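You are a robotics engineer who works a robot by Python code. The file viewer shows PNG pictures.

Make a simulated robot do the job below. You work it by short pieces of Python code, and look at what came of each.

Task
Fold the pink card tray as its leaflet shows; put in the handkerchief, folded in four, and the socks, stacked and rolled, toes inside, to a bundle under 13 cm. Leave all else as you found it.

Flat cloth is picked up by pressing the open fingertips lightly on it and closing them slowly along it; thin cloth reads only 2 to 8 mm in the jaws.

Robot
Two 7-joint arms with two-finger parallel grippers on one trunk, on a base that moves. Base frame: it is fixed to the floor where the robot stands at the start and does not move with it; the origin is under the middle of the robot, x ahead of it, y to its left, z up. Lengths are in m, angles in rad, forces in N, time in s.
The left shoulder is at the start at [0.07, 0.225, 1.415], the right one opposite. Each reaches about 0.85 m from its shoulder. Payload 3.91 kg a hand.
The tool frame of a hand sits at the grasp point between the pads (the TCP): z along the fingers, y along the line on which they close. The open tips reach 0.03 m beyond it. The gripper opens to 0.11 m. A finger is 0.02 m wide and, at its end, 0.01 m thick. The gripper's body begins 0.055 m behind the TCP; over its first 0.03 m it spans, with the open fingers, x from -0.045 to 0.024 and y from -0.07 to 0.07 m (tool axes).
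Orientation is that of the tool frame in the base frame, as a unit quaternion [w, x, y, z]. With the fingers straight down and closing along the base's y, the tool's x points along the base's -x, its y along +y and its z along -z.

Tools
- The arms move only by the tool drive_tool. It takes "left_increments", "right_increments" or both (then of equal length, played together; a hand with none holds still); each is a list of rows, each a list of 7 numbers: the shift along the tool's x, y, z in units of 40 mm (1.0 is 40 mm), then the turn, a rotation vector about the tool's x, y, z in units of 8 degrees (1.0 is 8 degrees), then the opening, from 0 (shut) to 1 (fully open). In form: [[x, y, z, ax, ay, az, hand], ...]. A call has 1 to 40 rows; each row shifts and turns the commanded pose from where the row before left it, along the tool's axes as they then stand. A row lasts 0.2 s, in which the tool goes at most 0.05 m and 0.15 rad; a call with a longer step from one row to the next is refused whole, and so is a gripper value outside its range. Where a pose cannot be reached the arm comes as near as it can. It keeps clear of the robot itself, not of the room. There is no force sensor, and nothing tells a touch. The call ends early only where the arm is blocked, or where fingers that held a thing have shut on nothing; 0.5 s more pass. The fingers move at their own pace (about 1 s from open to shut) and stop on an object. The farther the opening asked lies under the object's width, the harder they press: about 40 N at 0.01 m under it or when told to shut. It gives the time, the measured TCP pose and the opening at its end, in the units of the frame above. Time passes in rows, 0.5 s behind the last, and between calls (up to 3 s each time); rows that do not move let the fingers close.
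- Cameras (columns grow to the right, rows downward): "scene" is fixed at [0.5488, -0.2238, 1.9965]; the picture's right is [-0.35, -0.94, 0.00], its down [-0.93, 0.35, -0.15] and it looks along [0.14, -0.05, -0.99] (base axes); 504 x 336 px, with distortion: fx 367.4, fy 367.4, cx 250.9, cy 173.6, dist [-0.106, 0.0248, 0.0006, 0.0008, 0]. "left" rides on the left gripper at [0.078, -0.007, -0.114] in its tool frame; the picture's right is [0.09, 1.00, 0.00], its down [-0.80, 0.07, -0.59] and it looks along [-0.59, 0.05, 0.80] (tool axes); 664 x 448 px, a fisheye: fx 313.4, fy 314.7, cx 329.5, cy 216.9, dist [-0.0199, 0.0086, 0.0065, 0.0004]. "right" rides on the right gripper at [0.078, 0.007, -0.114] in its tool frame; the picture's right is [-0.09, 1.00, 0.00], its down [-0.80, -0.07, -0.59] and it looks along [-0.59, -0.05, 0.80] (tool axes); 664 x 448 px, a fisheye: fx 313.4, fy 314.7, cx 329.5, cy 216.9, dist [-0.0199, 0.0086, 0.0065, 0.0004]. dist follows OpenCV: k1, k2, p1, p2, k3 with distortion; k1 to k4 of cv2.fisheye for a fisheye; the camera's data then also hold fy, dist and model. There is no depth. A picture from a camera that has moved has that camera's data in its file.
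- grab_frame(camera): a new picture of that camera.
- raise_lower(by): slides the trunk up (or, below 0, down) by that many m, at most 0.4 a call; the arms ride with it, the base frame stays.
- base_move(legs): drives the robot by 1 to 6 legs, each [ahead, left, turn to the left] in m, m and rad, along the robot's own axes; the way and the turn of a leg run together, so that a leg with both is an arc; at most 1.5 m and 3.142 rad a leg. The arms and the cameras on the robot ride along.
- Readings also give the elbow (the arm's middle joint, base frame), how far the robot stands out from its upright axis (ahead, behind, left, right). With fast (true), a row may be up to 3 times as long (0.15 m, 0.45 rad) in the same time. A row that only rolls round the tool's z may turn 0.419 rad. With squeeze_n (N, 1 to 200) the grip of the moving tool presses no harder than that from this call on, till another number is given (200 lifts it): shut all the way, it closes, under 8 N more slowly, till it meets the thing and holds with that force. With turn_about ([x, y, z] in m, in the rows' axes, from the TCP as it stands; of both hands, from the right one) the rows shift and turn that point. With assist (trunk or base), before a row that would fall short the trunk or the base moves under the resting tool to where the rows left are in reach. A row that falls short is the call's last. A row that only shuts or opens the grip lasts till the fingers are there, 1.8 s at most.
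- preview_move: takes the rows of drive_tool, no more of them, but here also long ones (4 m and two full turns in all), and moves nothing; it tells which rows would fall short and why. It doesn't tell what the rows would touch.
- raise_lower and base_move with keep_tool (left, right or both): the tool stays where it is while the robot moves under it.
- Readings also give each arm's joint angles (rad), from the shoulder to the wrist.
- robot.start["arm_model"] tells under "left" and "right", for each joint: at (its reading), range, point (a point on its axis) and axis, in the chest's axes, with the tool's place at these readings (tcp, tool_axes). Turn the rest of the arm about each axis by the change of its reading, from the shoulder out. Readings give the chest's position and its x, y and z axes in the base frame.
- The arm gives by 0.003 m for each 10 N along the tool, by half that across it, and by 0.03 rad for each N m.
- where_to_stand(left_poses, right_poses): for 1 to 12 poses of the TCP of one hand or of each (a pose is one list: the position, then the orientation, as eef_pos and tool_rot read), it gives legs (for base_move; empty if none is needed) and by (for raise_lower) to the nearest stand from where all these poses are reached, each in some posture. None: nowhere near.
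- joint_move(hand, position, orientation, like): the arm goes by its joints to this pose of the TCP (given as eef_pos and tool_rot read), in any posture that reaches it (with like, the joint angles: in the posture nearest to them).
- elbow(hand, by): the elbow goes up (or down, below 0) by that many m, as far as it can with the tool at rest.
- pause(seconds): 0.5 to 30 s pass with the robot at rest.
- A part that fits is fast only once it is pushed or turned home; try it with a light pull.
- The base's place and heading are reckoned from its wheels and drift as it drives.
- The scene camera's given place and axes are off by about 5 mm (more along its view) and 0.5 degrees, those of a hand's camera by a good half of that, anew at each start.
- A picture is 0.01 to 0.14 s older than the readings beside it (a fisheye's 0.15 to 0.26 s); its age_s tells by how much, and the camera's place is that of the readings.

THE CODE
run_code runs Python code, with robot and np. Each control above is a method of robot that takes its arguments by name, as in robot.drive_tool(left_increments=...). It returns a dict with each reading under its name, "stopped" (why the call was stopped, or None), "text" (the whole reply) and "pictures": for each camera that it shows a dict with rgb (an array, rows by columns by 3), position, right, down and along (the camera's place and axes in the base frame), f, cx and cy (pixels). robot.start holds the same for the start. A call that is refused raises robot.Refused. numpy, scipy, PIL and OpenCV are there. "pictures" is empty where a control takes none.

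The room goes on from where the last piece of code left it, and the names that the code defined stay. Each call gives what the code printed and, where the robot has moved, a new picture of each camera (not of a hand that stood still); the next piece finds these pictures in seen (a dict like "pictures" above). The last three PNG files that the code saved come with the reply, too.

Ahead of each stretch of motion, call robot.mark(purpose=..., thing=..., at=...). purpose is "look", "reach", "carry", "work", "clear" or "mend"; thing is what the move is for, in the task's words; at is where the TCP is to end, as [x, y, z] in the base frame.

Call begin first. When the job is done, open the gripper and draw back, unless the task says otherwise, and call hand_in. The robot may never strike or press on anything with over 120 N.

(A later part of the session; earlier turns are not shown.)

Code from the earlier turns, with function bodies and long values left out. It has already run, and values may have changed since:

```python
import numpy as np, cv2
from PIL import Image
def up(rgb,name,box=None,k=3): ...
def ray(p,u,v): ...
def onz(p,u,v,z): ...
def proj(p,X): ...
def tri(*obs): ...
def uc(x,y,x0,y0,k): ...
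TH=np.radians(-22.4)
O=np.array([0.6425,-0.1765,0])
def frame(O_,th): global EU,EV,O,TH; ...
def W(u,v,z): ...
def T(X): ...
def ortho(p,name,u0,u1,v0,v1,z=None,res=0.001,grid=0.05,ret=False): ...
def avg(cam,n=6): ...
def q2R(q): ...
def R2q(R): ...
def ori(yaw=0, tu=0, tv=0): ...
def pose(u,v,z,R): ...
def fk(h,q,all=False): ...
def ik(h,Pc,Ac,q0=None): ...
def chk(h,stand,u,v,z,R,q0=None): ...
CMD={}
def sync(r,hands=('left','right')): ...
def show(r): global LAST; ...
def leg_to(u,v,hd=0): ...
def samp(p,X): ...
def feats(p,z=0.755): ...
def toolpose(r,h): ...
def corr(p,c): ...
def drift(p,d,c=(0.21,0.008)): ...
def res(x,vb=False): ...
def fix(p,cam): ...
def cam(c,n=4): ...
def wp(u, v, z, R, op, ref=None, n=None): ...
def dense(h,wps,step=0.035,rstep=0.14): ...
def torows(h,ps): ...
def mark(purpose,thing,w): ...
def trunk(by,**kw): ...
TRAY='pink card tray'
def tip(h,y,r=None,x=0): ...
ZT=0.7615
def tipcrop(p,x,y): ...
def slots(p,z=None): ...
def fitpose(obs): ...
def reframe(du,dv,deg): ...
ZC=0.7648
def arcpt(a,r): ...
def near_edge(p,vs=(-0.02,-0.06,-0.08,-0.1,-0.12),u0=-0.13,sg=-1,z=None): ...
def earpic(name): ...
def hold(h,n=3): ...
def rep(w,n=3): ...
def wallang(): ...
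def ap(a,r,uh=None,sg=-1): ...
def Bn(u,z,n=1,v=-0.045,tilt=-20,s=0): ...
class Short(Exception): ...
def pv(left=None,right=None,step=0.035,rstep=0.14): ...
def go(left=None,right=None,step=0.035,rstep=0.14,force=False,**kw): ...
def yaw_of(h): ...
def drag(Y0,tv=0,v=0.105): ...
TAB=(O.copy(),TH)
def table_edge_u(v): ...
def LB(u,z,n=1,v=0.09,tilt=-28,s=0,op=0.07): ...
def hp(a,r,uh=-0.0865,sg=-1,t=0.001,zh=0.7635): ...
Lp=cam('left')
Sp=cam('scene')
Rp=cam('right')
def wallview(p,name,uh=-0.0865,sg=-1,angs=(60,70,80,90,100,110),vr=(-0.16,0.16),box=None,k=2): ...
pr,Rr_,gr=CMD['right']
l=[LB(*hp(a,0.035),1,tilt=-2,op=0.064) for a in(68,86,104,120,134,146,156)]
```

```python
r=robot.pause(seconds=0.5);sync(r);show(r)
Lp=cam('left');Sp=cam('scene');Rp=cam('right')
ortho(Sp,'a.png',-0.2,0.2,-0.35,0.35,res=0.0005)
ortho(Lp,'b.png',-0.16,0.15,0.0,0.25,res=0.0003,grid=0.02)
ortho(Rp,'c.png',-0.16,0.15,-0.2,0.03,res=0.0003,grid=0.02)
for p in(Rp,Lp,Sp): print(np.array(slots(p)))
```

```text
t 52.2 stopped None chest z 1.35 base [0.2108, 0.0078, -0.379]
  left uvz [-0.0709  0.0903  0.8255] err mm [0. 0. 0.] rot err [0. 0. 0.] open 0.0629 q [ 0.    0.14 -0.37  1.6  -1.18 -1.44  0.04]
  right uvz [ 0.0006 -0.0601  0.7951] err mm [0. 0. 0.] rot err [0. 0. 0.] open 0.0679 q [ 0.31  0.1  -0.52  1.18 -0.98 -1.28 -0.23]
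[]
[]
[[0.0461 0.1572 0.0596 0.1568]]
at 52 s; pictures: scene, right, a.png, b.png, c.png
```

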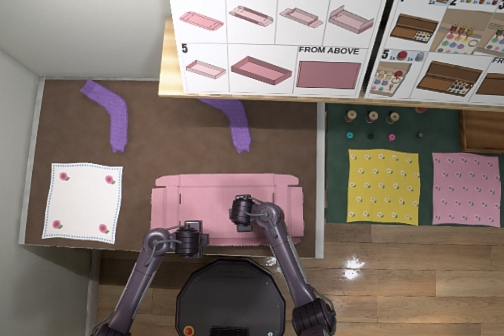

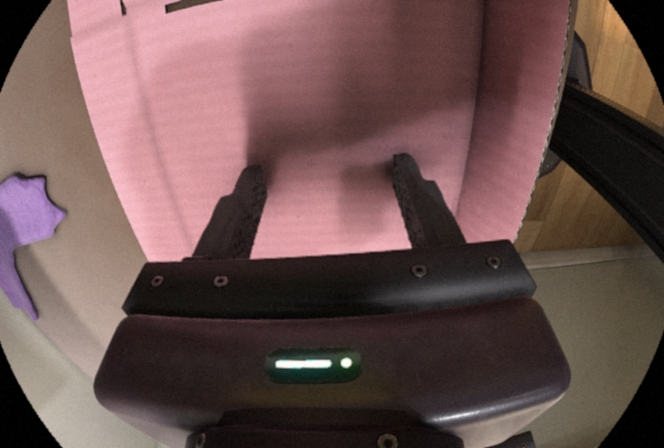

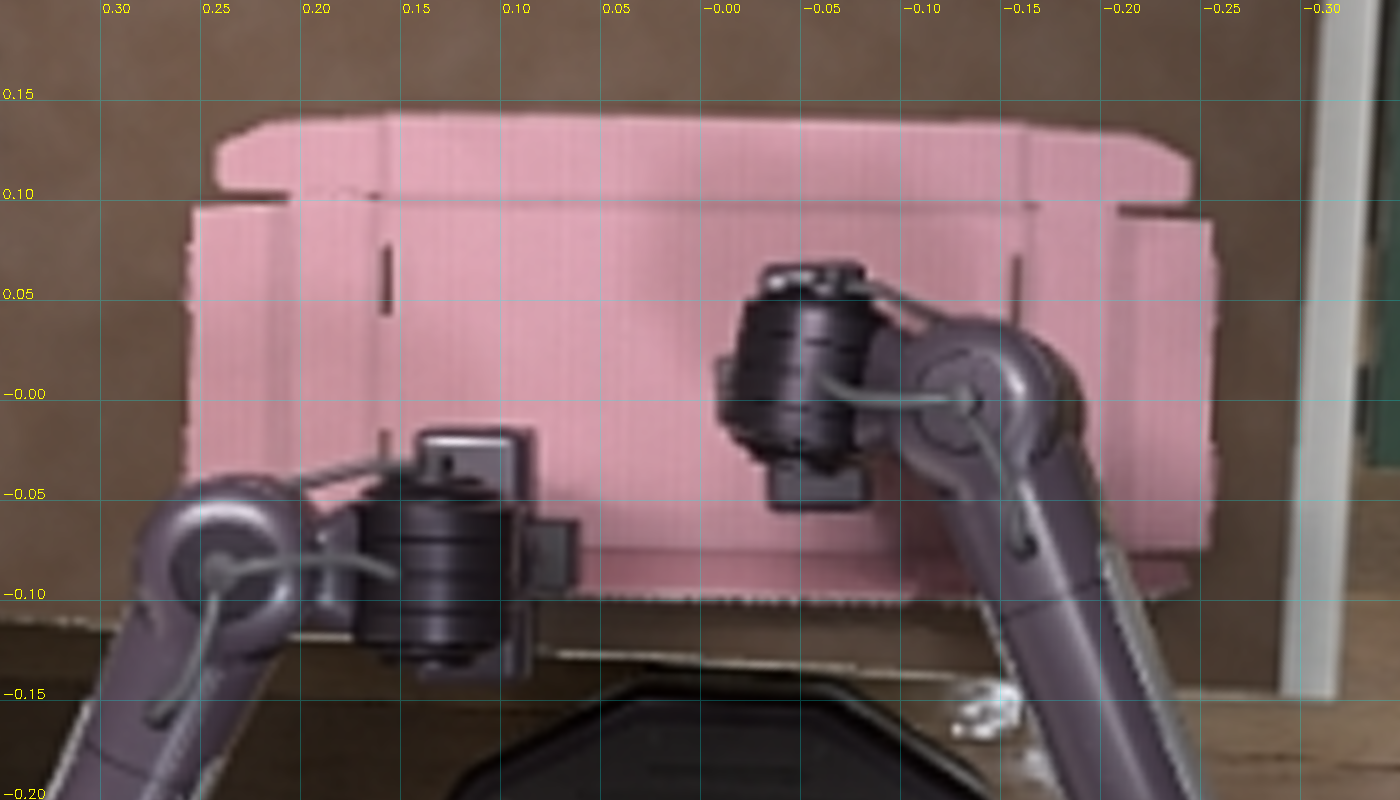

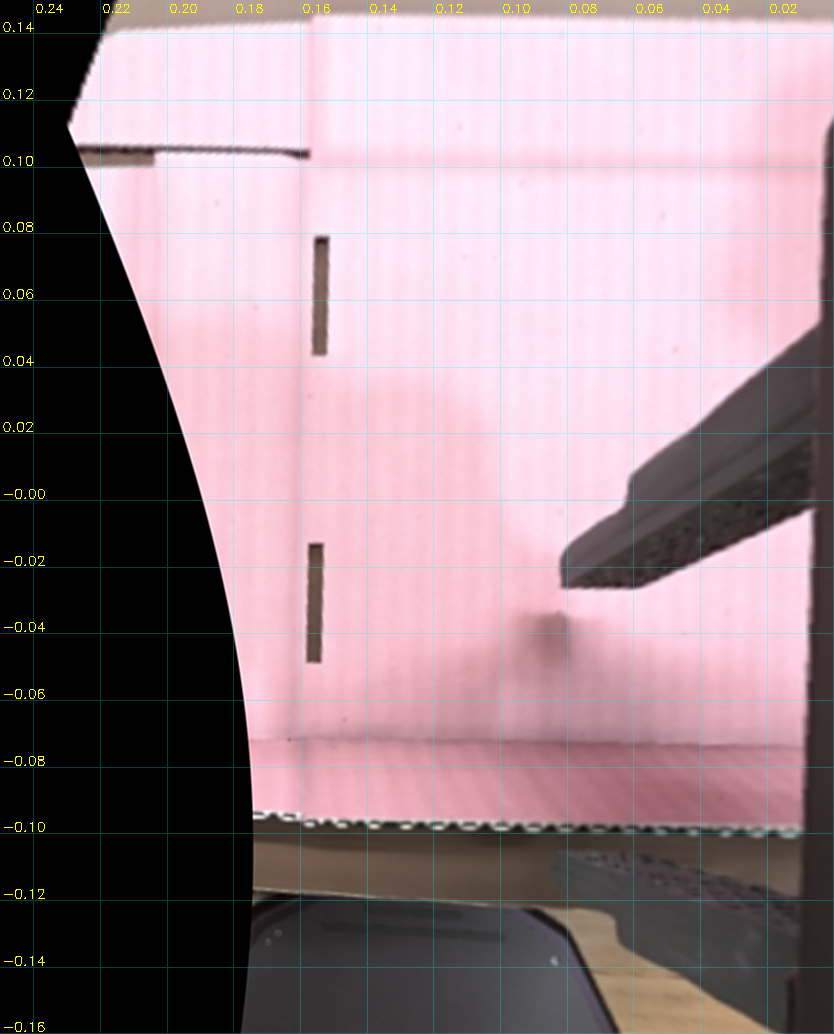

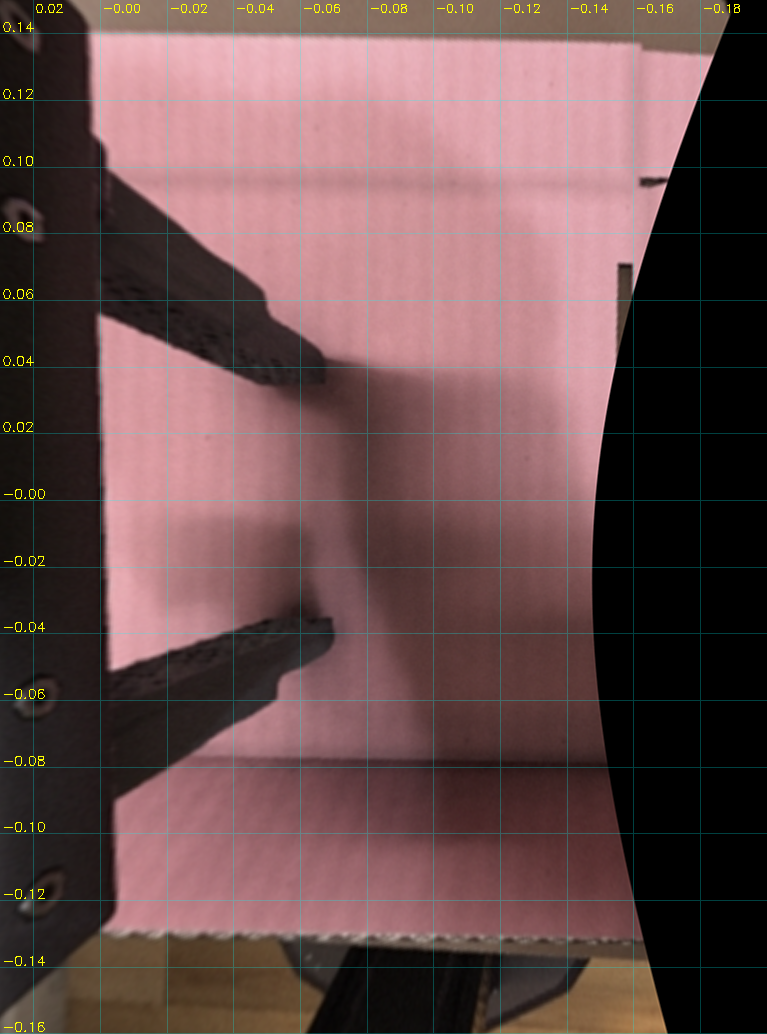

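```python
reframe(0.0112,-0.001,-1.2)
rr=[wp(-0.005,-0.055,ZC+0.034,ori(90),0.068,n=1),wp(0.02,-0.04,ZC+0.034,ori(90),0.068,n=1),wp(0.02,-0.04,ZC+0.016,ori(90),0.068,n=2)]
l=[LB(*hp(a,0.035),1,tilt=-2,op=0.063) for a in(68,86,104,120,134,146,156)]
mark('work',TRAY,l[-1])
r=go([hold('left',4)]+l+[rep(l[-1],3)],rr)
def tipang(h,y,uh=-0.0865,sg=-1):
    t=tip(h,y);du=(t[0]-uh)*sg;dz=t[2]-0.7635;rr_=np.hypot(du,dz);print('tip',t,'r',round(rr_,4),'angle',round(np.degrees(np.arctan2(dz,du)+0.001/rr_),1))
tipang('left',-1)
l=[LB(*hp(a,0.036),1,tilt=-1,op=0.063) for a in(135,110)]+[wp(-0.080,0.09,0.826,ori(-90),0.063,n=1),wp(-0.0865,0.09,0.808,ori(-90),0.05,n=1)]
mark('reach',TRAY,l[-1])
r=go(l+[rep(l[-1],3)])
Lp=cam('left');Sp=cam('scene');Rp=cam('right')
wallview(Lp,'a.png',box=(200,0,480,260),k=4)
ortho(Sp,'c.png',-0.2,0.2,-0.35,0.35,res=0.0005)
for p in(Rp,Lp,Sp): print(np.array(slots(p)))
```

```text
t 55.0 stopped None chest z 1.3502 base [0.2107, 0.0078, -0.379]
  left uvz [-0.0274  0.0898  0.8159] err mm [-2.9 -0.2  6.2] rot err [-0.11  1.24 -0.31] open 0.064 q [ 0.2   0.12 -0.39  1.35 -1.12 -1.36 -0.06]
  right uvz [ 0.0223 -0.0391  0.7947] err mm [ 2.3  0.9 13.9] rot err [ 0.09 -0.07 -0.31] open 0.0679 q [ 0.44  0.03 -0.56  0.98 -0.87 -1.24 -0.26]
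tip [-0.059   0.0899  0.7855] r 0.0352 angle 143.0
t 57.1 stopped None chest z 1.3499 base [0.2107, 0.0078, -0.379]
  left uvz [-0.0883  0.0906  0.8083] err mm [-1.8  0.6  0.3] rot err [0.16 0.03 0.01] open 0.0502 q [ 0.02  0.16 -0.4   1.53 -1.11 -1.4  -0.03]
  right uvz [ 0.0224 -0.0391  0.7947] err mm [ 2.4  0.9 13.9] rot err [ 0.09 -0.07 -0.31] open 0.0679 q [ 0.44  0.03 -0.55  0.99 -0.88 -1.24 -0.26]
[]
[[-0.0461  0.1572 -0.0444  0.1568]
 [ 0.0461  0.1572  0.0474  0.1573]]
[[0.0461 0.1572 0.0462 0.1592]]
at 57 s; pictures: scene, right, left, a.png, c.png
```

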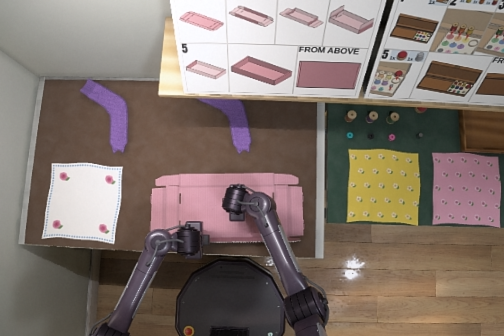

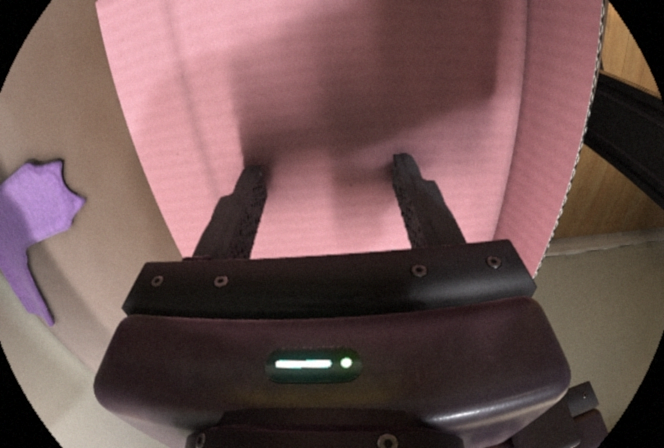

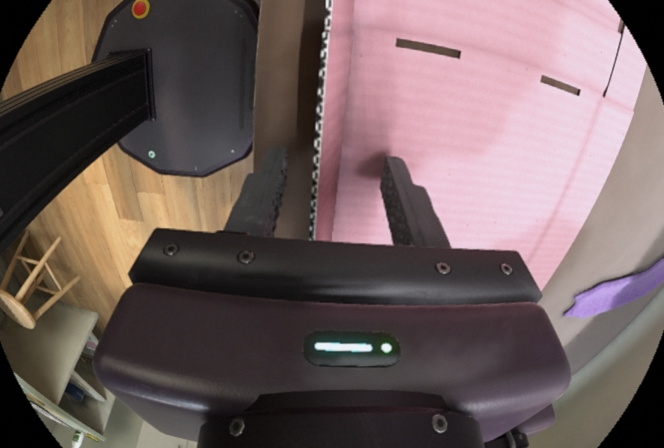

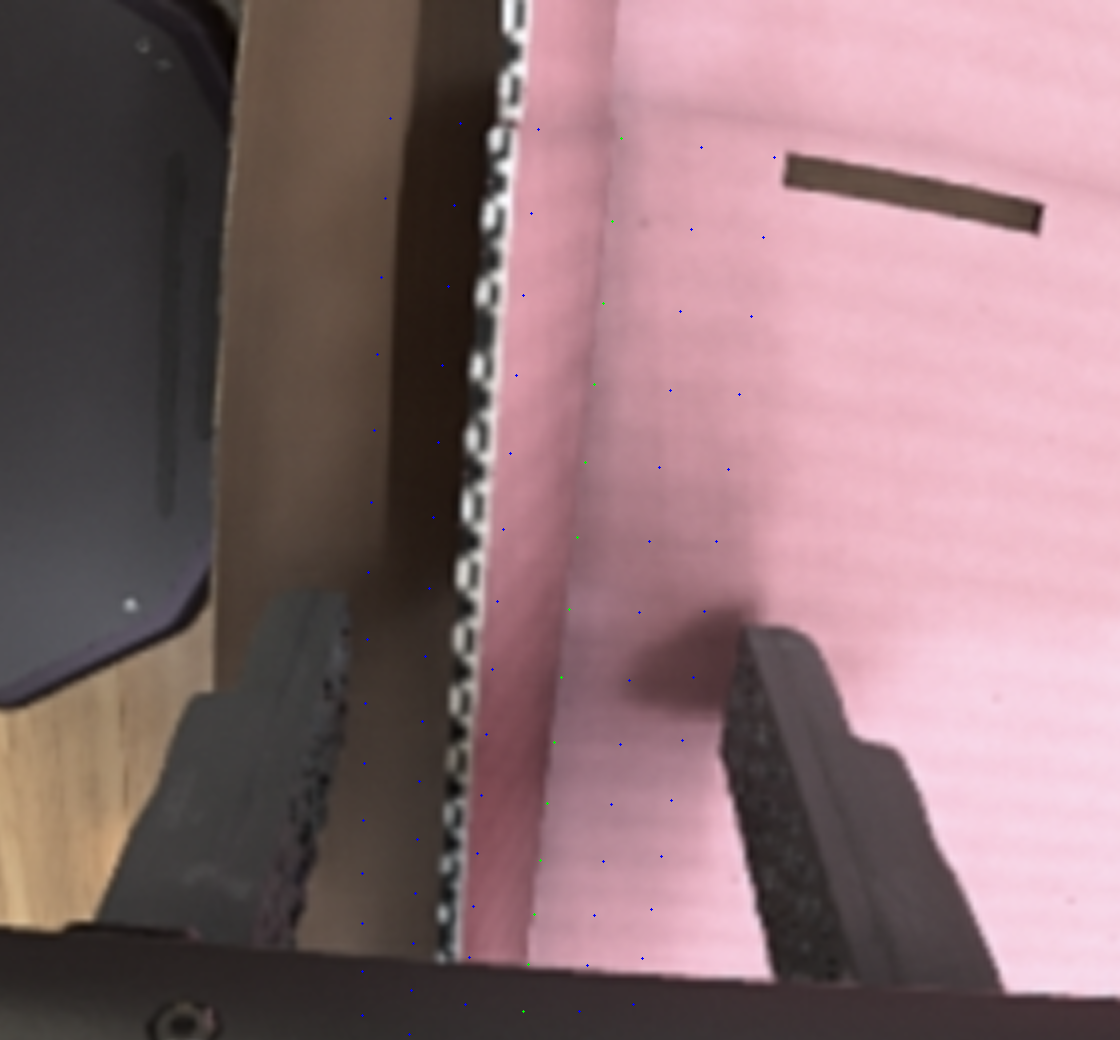

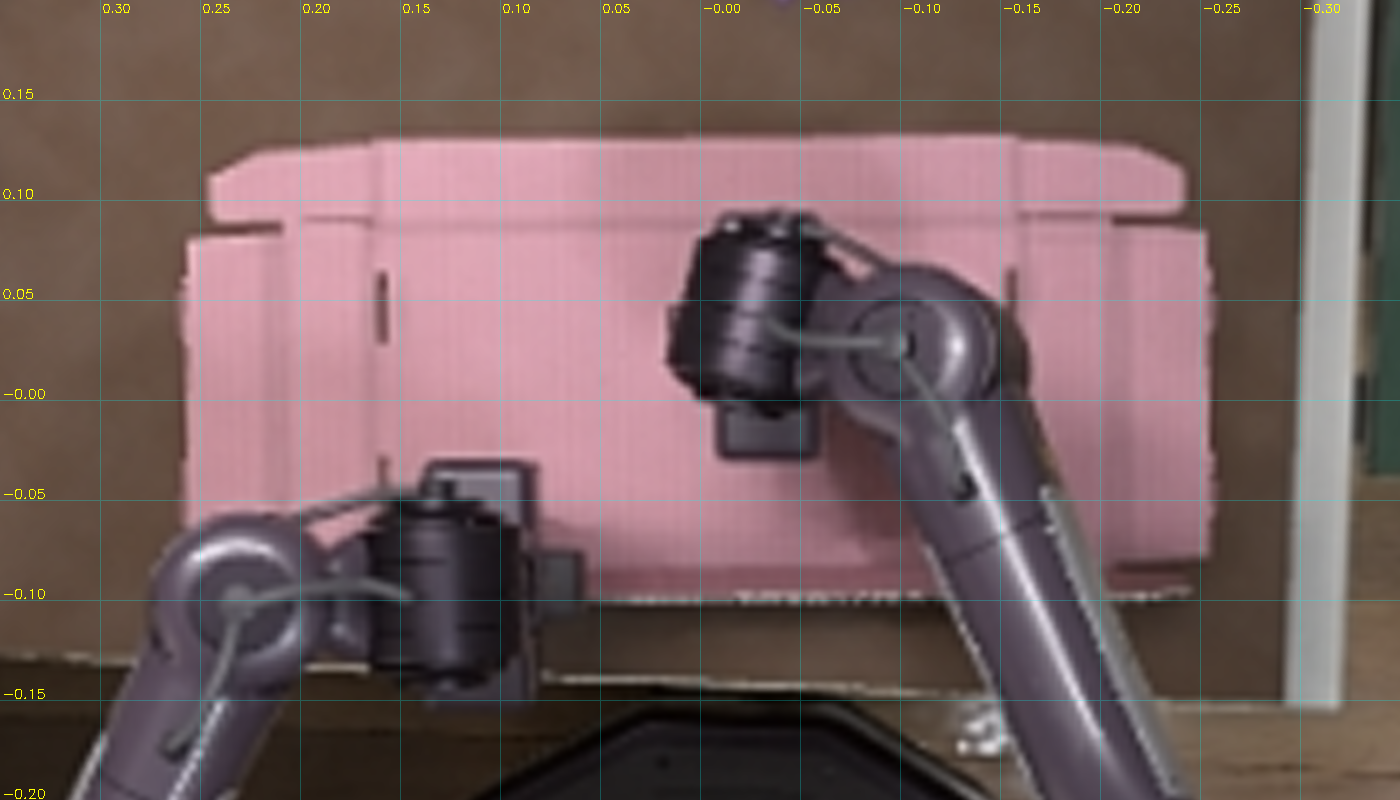

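```python
l=[LB(*hp(a,r_),1,tilt=-2,op=0.05) for a,r_ in[(75,.028),(95,.034),(118,.036),(138,.036),(154,.0365),(167,.0375),(178,.038)]]
mark('work',TRAY,l[-1])
r=go(l+[rep(l[-1],3)]);tipang('left',-1)
l=[LB(*hp(a,0.037),1,tilt=-1,op=0.05) for a in(150,125,100)]+[wp(-0.082,0.09,0.824,ori(-90),0.045,n=1),wp(-0.0855,0.09,0.804,ori(-90),0.035,n=1)]
mark('reach',TRAY,l[-1])
r=go(l+[rep(l[-1],3)])
Lp=cam('left');Sp=cam('scene')
wallview(Lp,'a.png',box=(200,0,480,260),k=4)
for p in(Lp,Sp): print(np.array(slots(p)))
print([(v,round(table_edge_u(v),4)) for v in(-0.255,0,0.255)],np.degrees(TH-TAB[1]),T(TAB[0]))
```

```text
t 59.3 stopped None chest z 1.3498 base [0.2107, 0.0078, -0.379]
  left uvz [-0.0292  0.0903  0.8049] err mm [-4.6  0.3  8.2] rot err [ 0.14  2.19 -0.4 ] open 0.052 q [ 0.21  0.12 -0.4   1.31 -1.07 -1.35 -0.1 ]
  right uvz [ 0.0225 -0.0391  0.7948] err mm [ 2.5  0.9 14. ] rot err [ 0.09 -0.07 -0.31] open 0.0679 q [ 0.45  0.03 -0.56  0.98 -0.87 -1.24 -0.26]
tip [-0.0553  0.0906  0.775 ] r 0.0332 angle 161.5
t 61.0 stopped None chest z 1.3499 base [0.2107, 0.0078, -0.379]
  left uvz [-0.0866  0.0905  0.8041] err mm [-1.1  0.5  0.1] rot err [0.23 0.12 0.01] open 0.0351 q [ 0.04  0.17 -0.43  1.51 -1.1  -1.38 -0.02]
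  right uvz [ 0.0226 -0.0391  0.7947] err mm [ 2.6  0.9 13.9] rot err [ 0.09 -0.07 -0.31] open 0.0679 q [ 0.44  0.03 -0.55  0.99 -0.88 -1.24 -0.26]
[[-0.0461  0.1572 -0.0443  0.156 ]
 [ 0.0461  0.1572  0.048   0.1565]]
[[0.0461 0.1572 0.0464 0.1592]]
[(-0.255, np.float64(-0.1506)), (0, np.float64(-0.1394)), (0.255, np.float64(-0.1282))] 2.509715936176486 [-0.1145 -0.0018  0.    ]
at 61 s; pictures: scene, left, a.png
```

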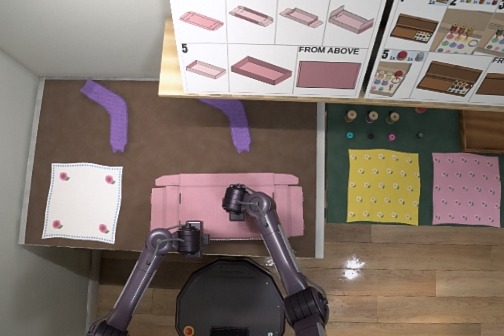

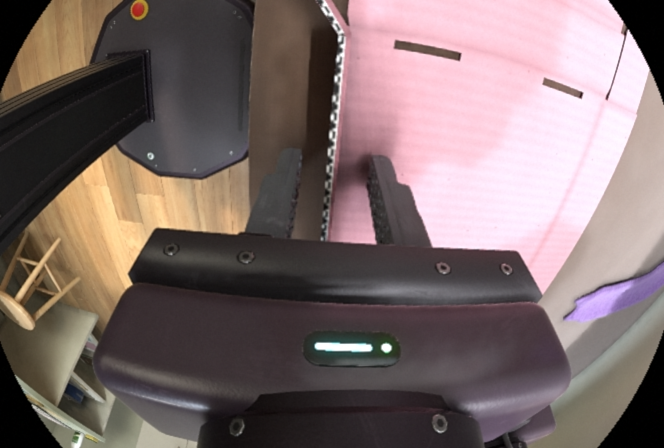

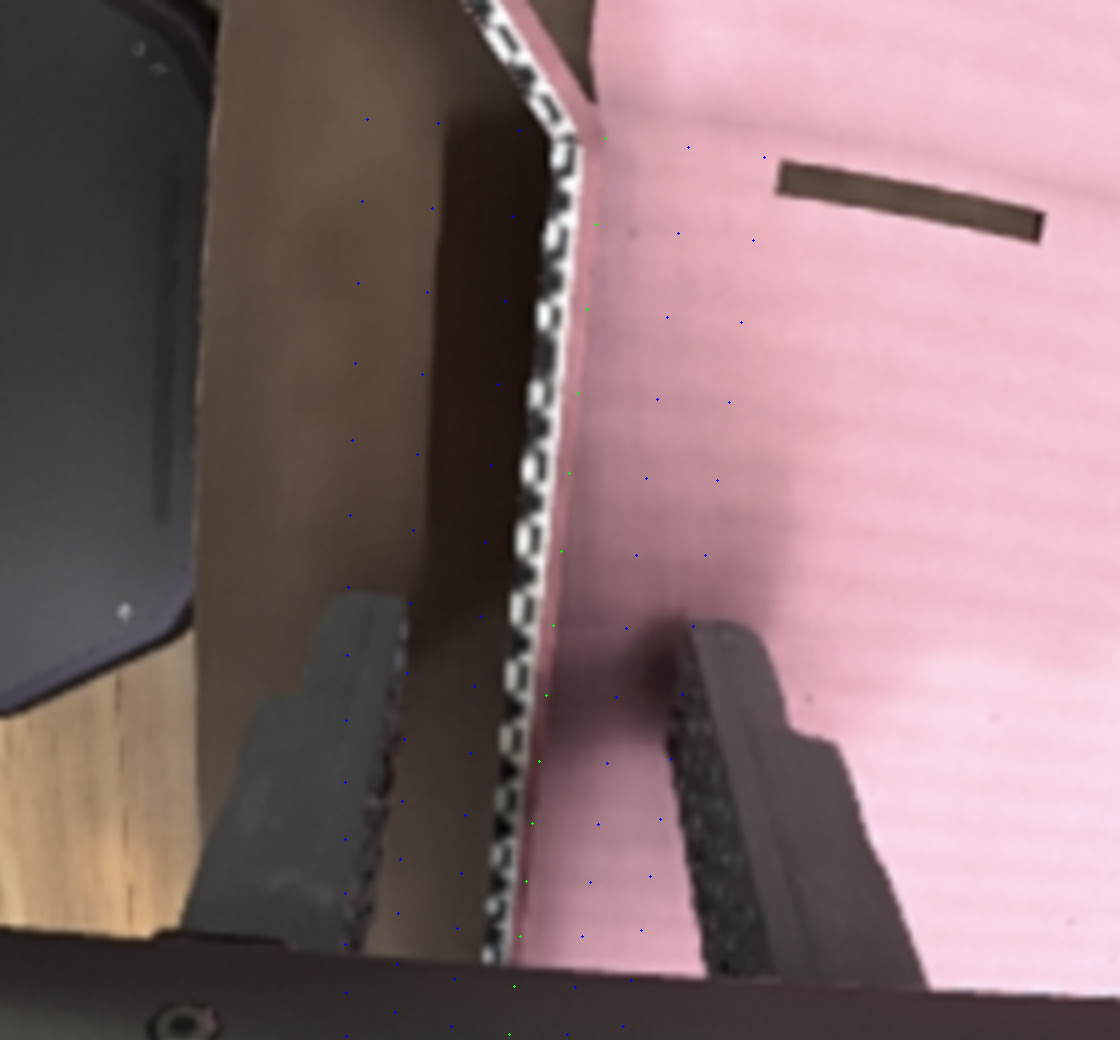

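```python
Rp=cam('right');Sp=cam('scene',8)
ortho(Sp,'a.png',-0.2,0.2,-0.35,0.35,res=0.0005)
up(Lp['rgb'],'b.png',(280,0,400,80),10)
up(Rp['rgb'],'c.png',(440,0,664,150),5)
```

```text
at 61 s; pictures: a.png, b.png, c.png
```

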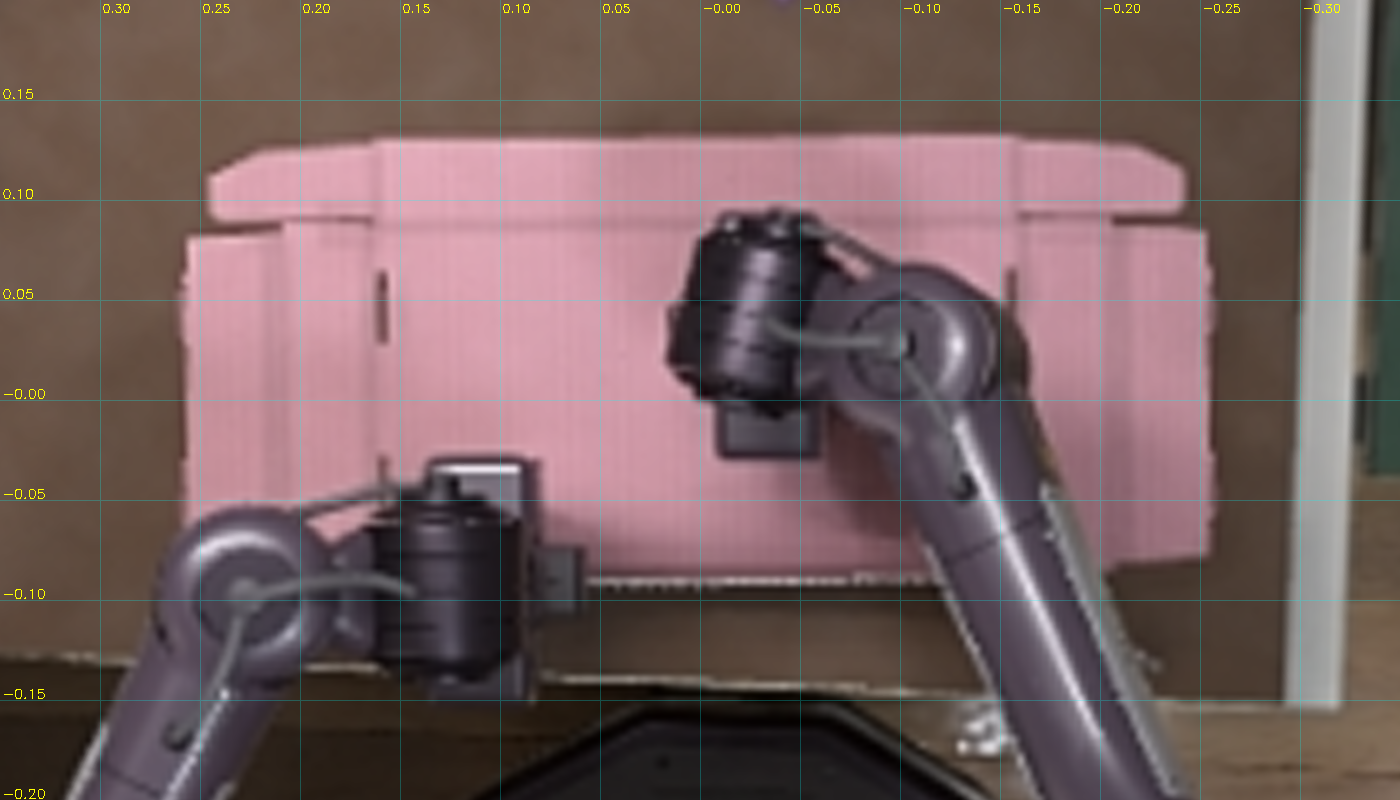

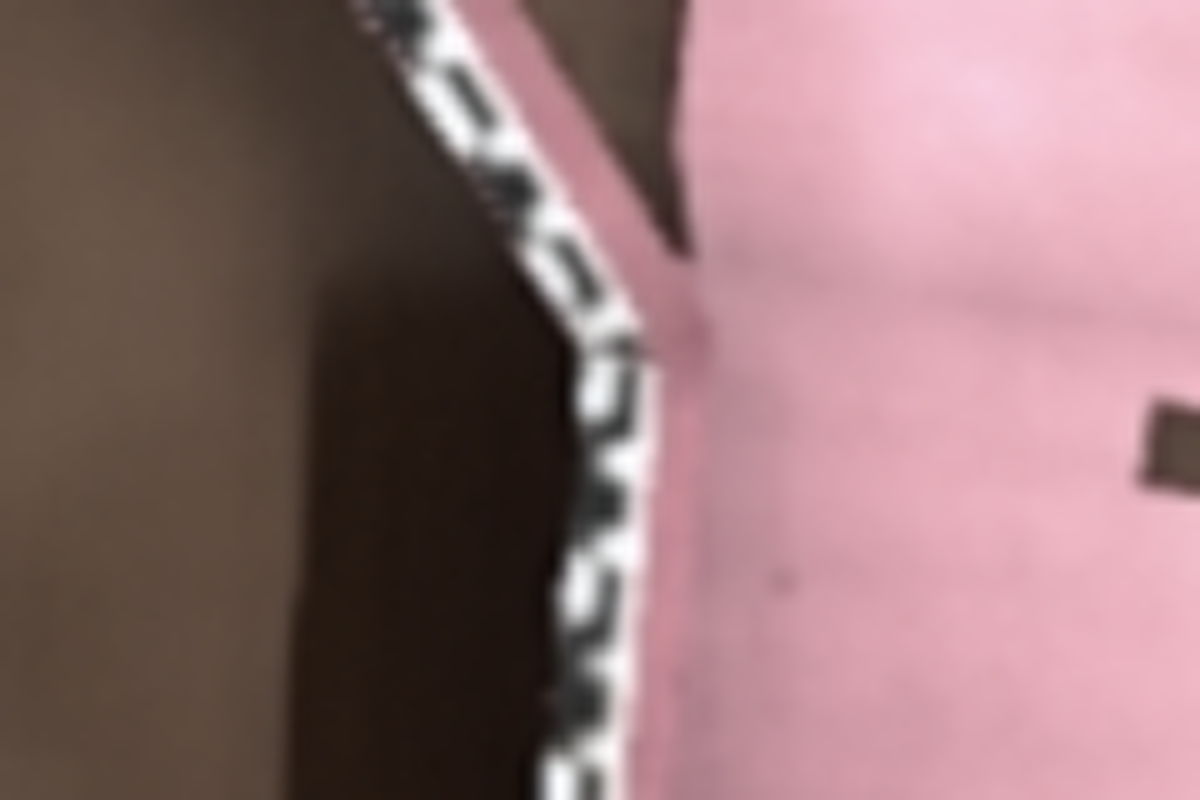

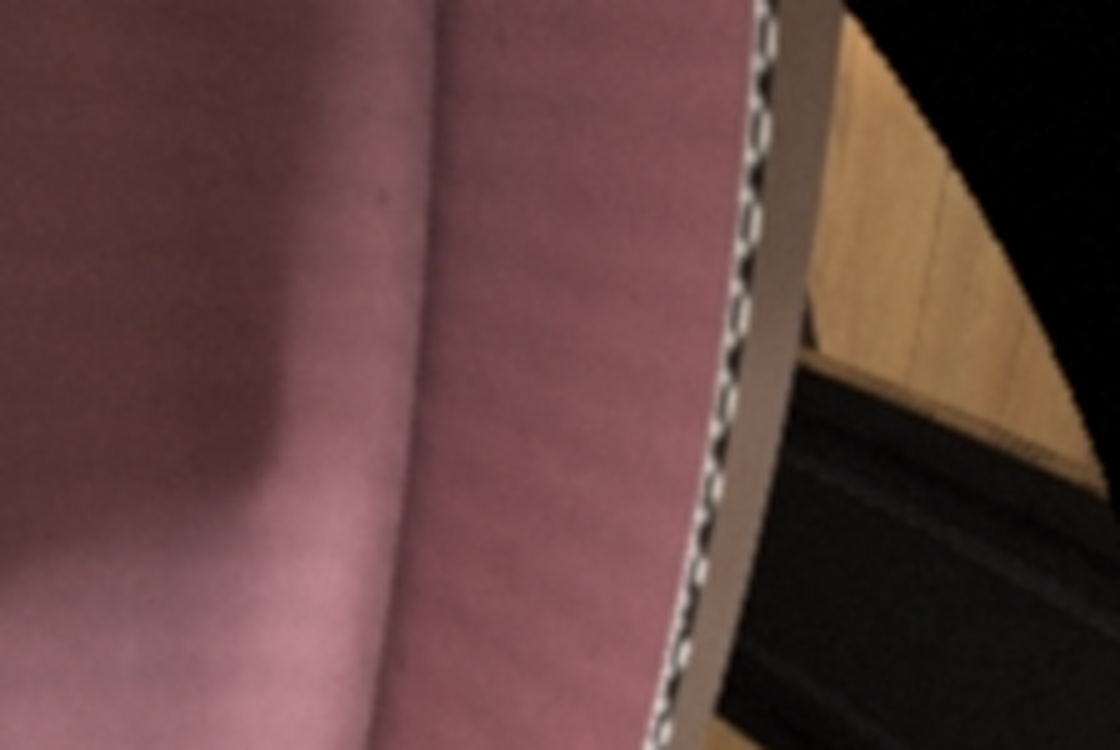

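```python
OLD=(O.copy(),TH)
o,th=TAB;frame(o,th);reframe(0.035,0.004,0);UE=-0.06
def RBf(u,z,n=1,v=-0.05,tilt=33,s=0,op=0.05): return wp(u,v,z,ori(90,tilt,0),op,ref=[0,-op/2,0.03-s],n=n)
pl,Rl,_=CMD['left'];pr,Rr_,gr=CMD['right']
lA=[dict(p=pl,R=Rl,g=0,n=4)]
rA=[dict(p=pr+[0,0,0.035],R=Rr_,g=gr,n=3)]
dz=0.804-0.7635
def LG(du,zc,tilt,n,op=0): return wp(-0.0865+du,0.09,zc,ori(-90,tilt,0),op,ref=[0,0,dz],n=n)
lB=[LG(0.015,0.7645,-3,5),LG(0,0.763,-6,2),LG(0.0003,0.7595,-14,3)]
rB=[RBf(0.150,0.785,8),RBf(0.145,0.7685,2)]
print(pv(lA+lB,rA+[hold('right',1)|dict(p=rA[0]['p'])]+rB))
print(pv(None,rA+rB+[RBf(0.115,0.7675,3)]+[RBf(*hp(a,0.036,0.0865,1),1,tilt=t) for a,t in[(40,33),(60,30),(90,20),(120,8),(150,2),(162,2)]]))
```

```text
(14, 'right hand would fall short: row 11, 12, 13, 14 (row 11: the arm is stretched; short by 0.003 m and 0.035 rad; the last pose is in reach with the trunk moved by -0.1 m; with assist the robot looks for a place from which the rows are in reach)')
(24, 'right hand would fall short: row 10, 11, 12, 13, 19, 20, 21, 22, 23 (row 10: the arm is stretched; short by 0.003 m and 0.035 rad; another posture of the arm reaches the last pose; with assist the robot looks for a place from which the rows are in reach)')
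at 61 s; pictures: scene
```

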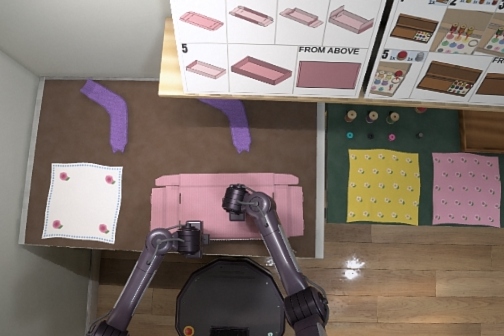

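```python
def lift(ws,d): return [w|dict(p=w['p']+[0,0,d]) for w in ws]
def farseq(v,t0):
    return [RBf(0.150,0.785,8,v,t0),RBf(0.145,0.7685,2,v,t0),RBf(0.115,0.7675,3,v,t0)]+[RBf(*hp(a,0.036,0.0865,1),1,v,t) for a,t in[(40,t0),(60,t0-3),(90,18),(120,8),(150,2),(162,2)]]
for d in(0,0.03,0.05,0.07):
  for v,t0 in((-0.05,33),(-0.09,33),(-0.09,28)):
    print(d,v,t0,pv(None,lift(rA+farseq(v,t0),d))[1][:150])
hold_l=[wp(-0.0865,0.09,0.85,ori(-90,-10),0.04,n=2),wp(0.0,0.04,0.85,ori(-90,-8),0.05,n=3),wp(0.005,0.03,0.777,ori(-90),0.05,n=3)]
for d in(0,0.03,0.05,0.07): print('L',d,pv(lift(lA+lB+hold_l,d))[1][:150])
```

```text
0 -0.05 33 right hand would fall short: row 10, 11, 12, 13, 19, 20, 21, 22, 23 (row 10: the arm is stretched; short by 0.003 m and 0.035 rad; another posture of 
0 -0.09 33 right hand would fall short: row 11, 12, 13 (row 11: the arm is stretched; short by 0.008 m and 0.07 rad; another posture of the arm reaches the last 
0 -0.09 28 right hand would fall short: row 19, 20, 21, 22 (row 19: the arm would meet the robot's body; short by 0.014 m and 0.07 rad; another posture of the ar
0.03 -0.05 33 right hand would fall short: row 11, 13, 19, 20, 21, 22, 23, 24 (row 11: the arm is stretched; short by 0.003 m and 0.035 rad; another posture of the 
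0.03 -0.09 33 right hand would fall short: row 13, 19 (row 13: the arm is stretched; short by 0.008 m and 0.0 rad; another posture of the arm reaches the last pose;
0.03 -0.09 28 every row is in reach
0.05 -0.05 33 right hand would fall short: row 19, 20, 21, 22, 23 (row 19: joint 5 at its end (1 is at the shoulder); short by 0.01 m and 0.07 rad; another posture 
0.05 -0.09 33 right hand would fall short: row 5, 6, 7, 8, 9, 10, 11, 17 (row 5: the arm would meet the robot's body; short by 0.004 m and 0.035 rad; another postur
0.05 -0.09 28 right hand would fall short: row 6, 7, 8, 9, 10, 11, 17 (row 6: the arm would meet the robot's body; short by 0.009 m and 0.07 rad; another posture of
0.07 -0.05 33 right hand would fall short: row 5, 6, 7, 8, 12, 13 (row 5: the arm would meet the robot's body; short by 0.006 m and 0.07 rad; another posture of the
0.07 -0.09 33 right hand would fall short: row 17, 18 (row 17: joint 6 at its end (1 is at the shoulder); short by 0.009 m and 0.0 rad; another posture of the arm r
0.07 -0.09 28 right hand would fall short: row 18 (row 18: joint 6 at its end (1 is at the shoulder); short by 0.007 m and 0.017 rad; another posture of the arm rea
L 0 every row is in reach
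L 0.03 every row is in reach
L 0.05 every row is in reach
L 0.07 every row is in reach
at 61 s; pictures: scene
```

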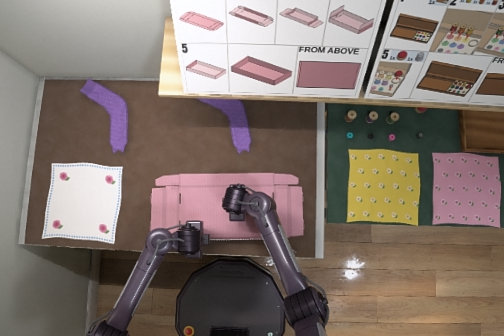

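```python
def farseq(v,t0):
    return [RBf(0.136,0.797,8,v,t0),RBf(0.133,0.785,1,v,t0),RBf(0.116,0.7675,3,v,t0)]+[RBf(*hp(a,0.036,0.0865,1),1,v,t) for a,t in[(28,t0),(40,t0-5),(52,t0-12),(66,11),(90,4),(120,0),(150,0),(162,0)]]
for d in(0,0.02,0.035):
  for v,t0 in((-0.06,33),(-0.09,33),(-0.06,30),(-0.09,30)):
    print(d,v,t0,pv(None,lift(rA+farseq(v,t0),d))[1][:150])
```

```text
0 -0.06 33 right hand would fall short: row 12, 18 (row 12: the arm is stretched; short by 0.008 m and 0.0 rad; another posture of the arm reaches the last pose;
0 -0.09 33 right hand would fall short: row 18 (row 18: the arm would meet the robot's body; short by 0.004 m and 0.052 rad; another posture of the arm reaches t
0 -0.06 30 every row is in reach
0 -0.09 30 every row is in reach
0.02 -0.06 33 right hand would fall short: row 18, 19, 20, 21, 22, 23 (row 18: the arm would meet the robot's body; short by 0.005 m and 0.052 rad; another posture 
0.02 -0.09 33 every row is in reach
0.02 -0.06 30 right hand would fall short: row 18, 19, 20, 21, 22, 23 (row 18: the arm would meet the robot's body; short by 0.004 m and 0.052 rad; another posture 
0.02 -0.09 30 every row is in reach
0.035 -0.06 33 right hand would fall short: row 18, 19, 20, 21, 22, 23, 24 (row 18: the arm would meet the robot's body; short by 0.009 m and 0.105 rad; another post
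0.035 -0.09 33 every row is in reach
0.035 -0.06 30 right hand would fall short: row 17, 18, 19, 20, 21, 22, 23 (row 17: the arm would meet the robot's body; short by 0.005 m and 0.035 rad; another post
0.035 -0.09 30 every row is in reach
at 61 s; pictures: scene
```

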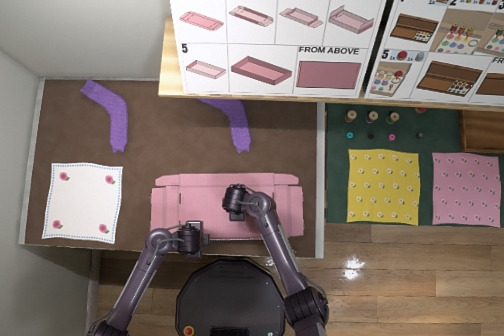

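```python
mark('reach',TRAY,lA[-1])
r=go(lA,rA,quiet=True);print(r['left_opening'])
rB=[RBf(0.139,0.80,8,-0.09,29),RBf(0.139,0.785,2,-0.09,29)]
mark('carry',TRAY,lB[-1])
r=go(lB+[rep(lB[-1],3)],rB)
Lp=cam('left');Sp=cam('scene');Rp=cam('right')
ortho(Sp,'a.png',-0.2,0.2,-0.35,0.35,res=0.0005)
print(tip('right',-1))
```

```text
0.0021
t 65.5 stopped None chest z 1.3498 base [0.2107, 0.0078, -0.379]
  left uvz [-0.0963  0.0903  0.7992] err mm [-0.3  0.3  0.4] rot err [ 0.16 -0.12  0.06] open 0.0021 q [ 0.15  0.68 -1.22  1.88 -0.33 -1.18  0.03]
  right uvz [ 0.1323 -0.0893  0.8217] err mm [ 0.7  0.7 -1.7] rot err [-0.17  0.02 -0.22] open 0.0489 q [ 0.86 -0.14 -0.03  0.2  -0.55 -1.57 -0.87]
[ 0.1392 -0.0894  0.7836]
at 65 s; pictures: scene, right, left, a.png
```

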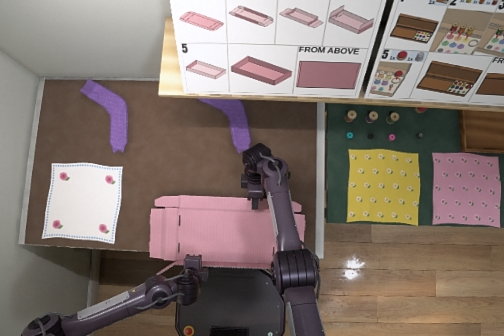

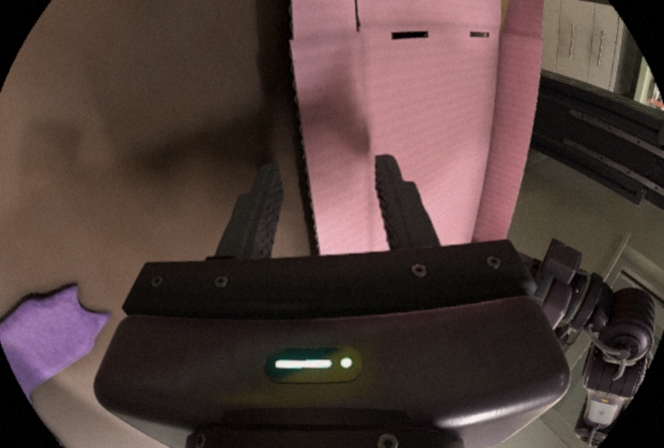

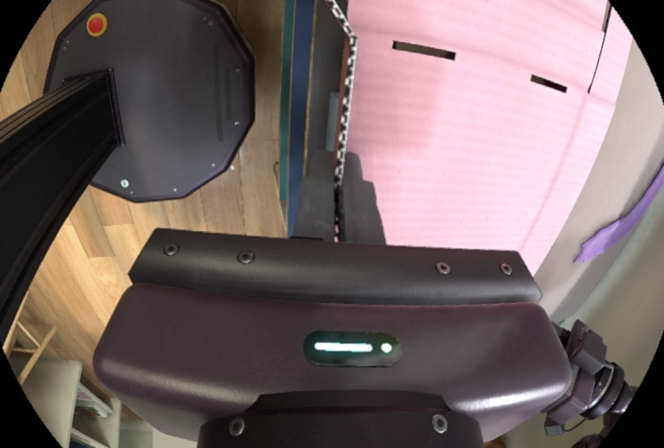

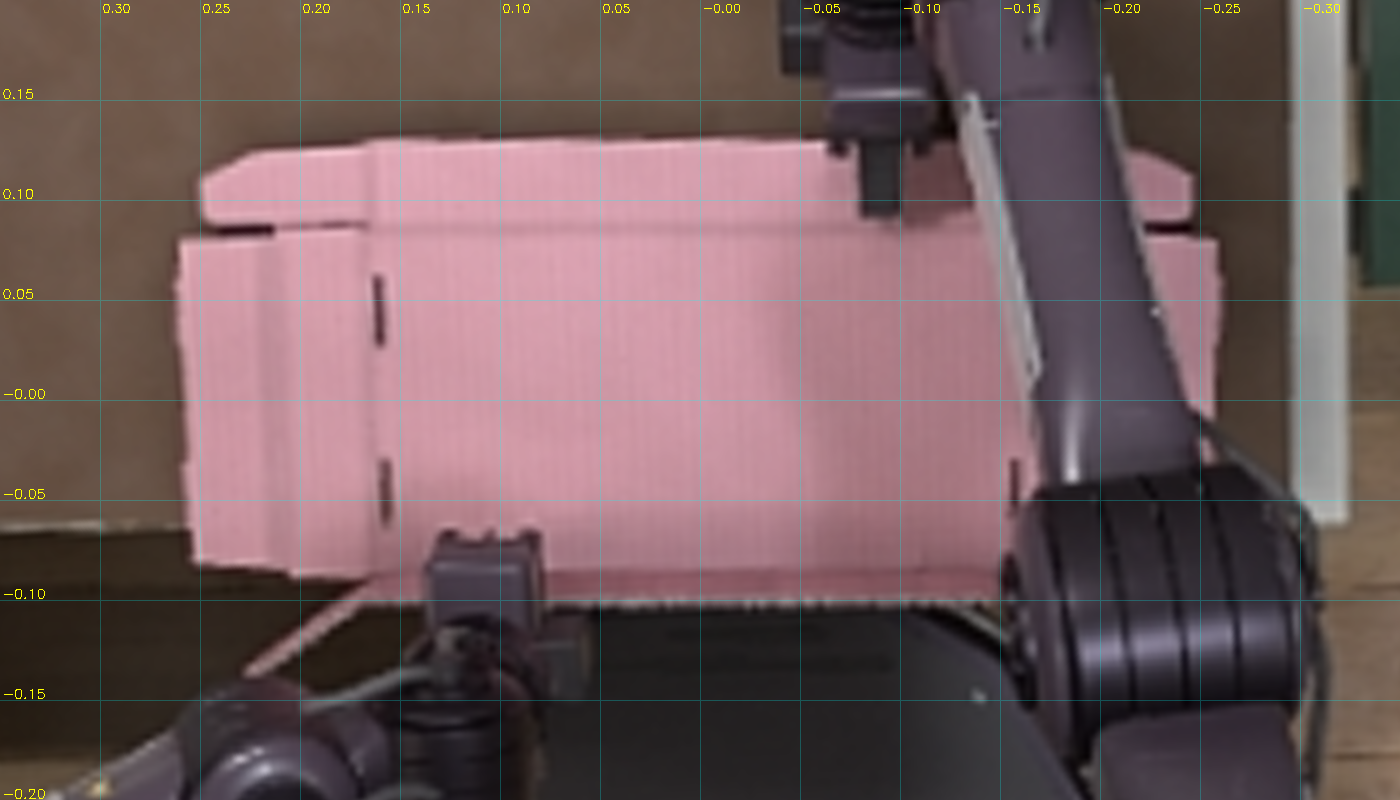

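```python
up(Rp['rgb'],'a.png',(240,0,440,260),5)
print(T(Sp['position']),T(Rp['position']))
for z in(0.775,0.78,0.785,0.79,0.795):
    print(z,near_edge(Sp,(0.05,0,-0.04),0.128,1,z),near_edge(Rp,(-0.06,-0.09,-0.13),0.128,1,z))
```

```text
[ 0.026  -0.0797  1.9957] [ 0.1789 -0.1681  0.9257]
0.775 [0.128  0.1295 0.1276] [0.1193 0.1193 0.1193]
0.78 [0.1277 0.1291 0.1272] [0.1214 0.1214 0.121 ]
0.785 [0.1274 0.1286 0.1268] [0.1231 0.1231 0.123 ]
0.79 [0.1284 0.1282 0.1264] [0.1254 0.1253 0.1251]
0.795 [0.1282 0.1277 0.126 ] [0.127  0.127  0.1272]
at 65 s; pictures: a.png
```

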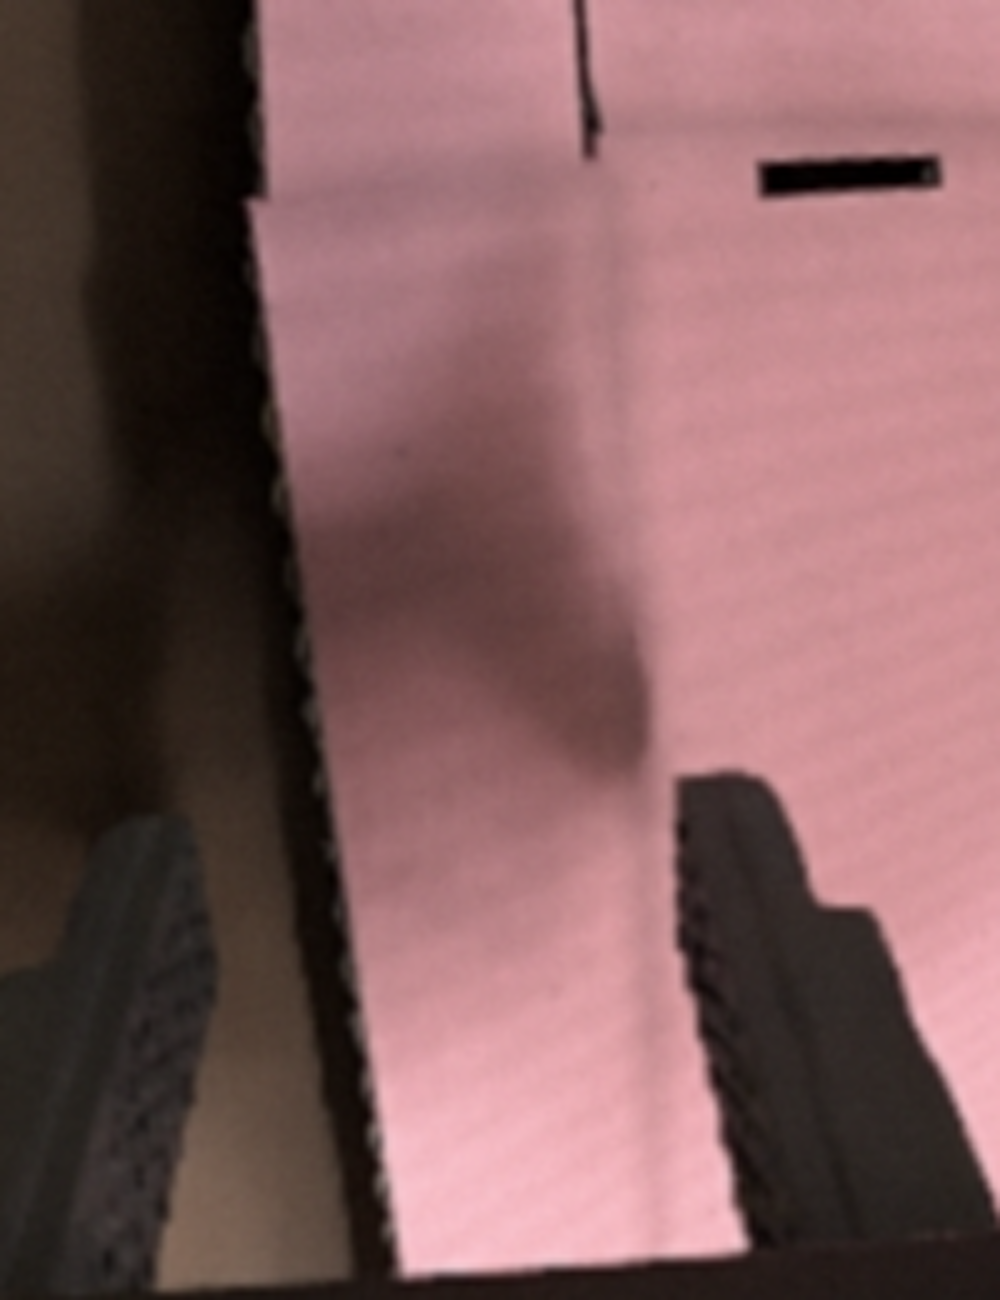

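```python
def RBf(u,z,n=1,v=-0.09,tilt=30,s=0,op=0.06): return wp(u,v,z,ori(90,tilt,0),op,ref=[0,-op/2,0.03-s],n=n)
rr=[RBf(0.127,0.772,2),RBf(0.1145,0.7675,2)]
mark('reach',TRAY,rr[-1])
r=go(None,rr,quiet=True)
l=[LG(0.0003,0.7595,-14,3,0.05),LG(-0.008,0.80,-12,2,0.05),wp(-0.03,0.05,0.842,ori(-90,-9),0.05,n=2),wp(-0.003,0.025,0.818,ori(-90,-8),0.05,n=2)]
mark('reach',TRAY,l[-1])
r=go(l+[rep(l[-1],2)])
Lp=cam('left');Sp=cam('scene');Rp=cam('right')
ortho(Sp,'a.png',-0.2,0.2,-0.35,0.35,res=0.0005);up(Rp['rgb'],'b.png',(240,0,440,260),4)
print(tip('right',-1),tip('left',1),tip('left',-1))
```

```text
t 70.3 stopped None chest z 1.3502 base [0.2107, 0.0078, -0.379]
  left uvz [-0.0041  0.0251  0.8179] err mm [-1.1  0.1 -0.1] rot err [ 0.24 -0.05 -0.07] open 0.0499 q [ 0.12  0.23 -0.75  1.58 -0.74 -1.35 -0.08]
  right uvz [ 0.1037 -0.0896  0.8081] err mm [ 0.2  0.4 -0.4] rot err [ 0.09 -0.01 -0.15] open 0.0595 q [ 0.72 -0.13  0.01  0.38 -0.72 -1.64 -0.72]
[ 0.1145 -0.0895  0.7672] [0.0248 0.0252 0.7917] [-0.0246  0.0253  0.7847]
at 70 s; pictures: scene, right, left, a.png, b.png
```

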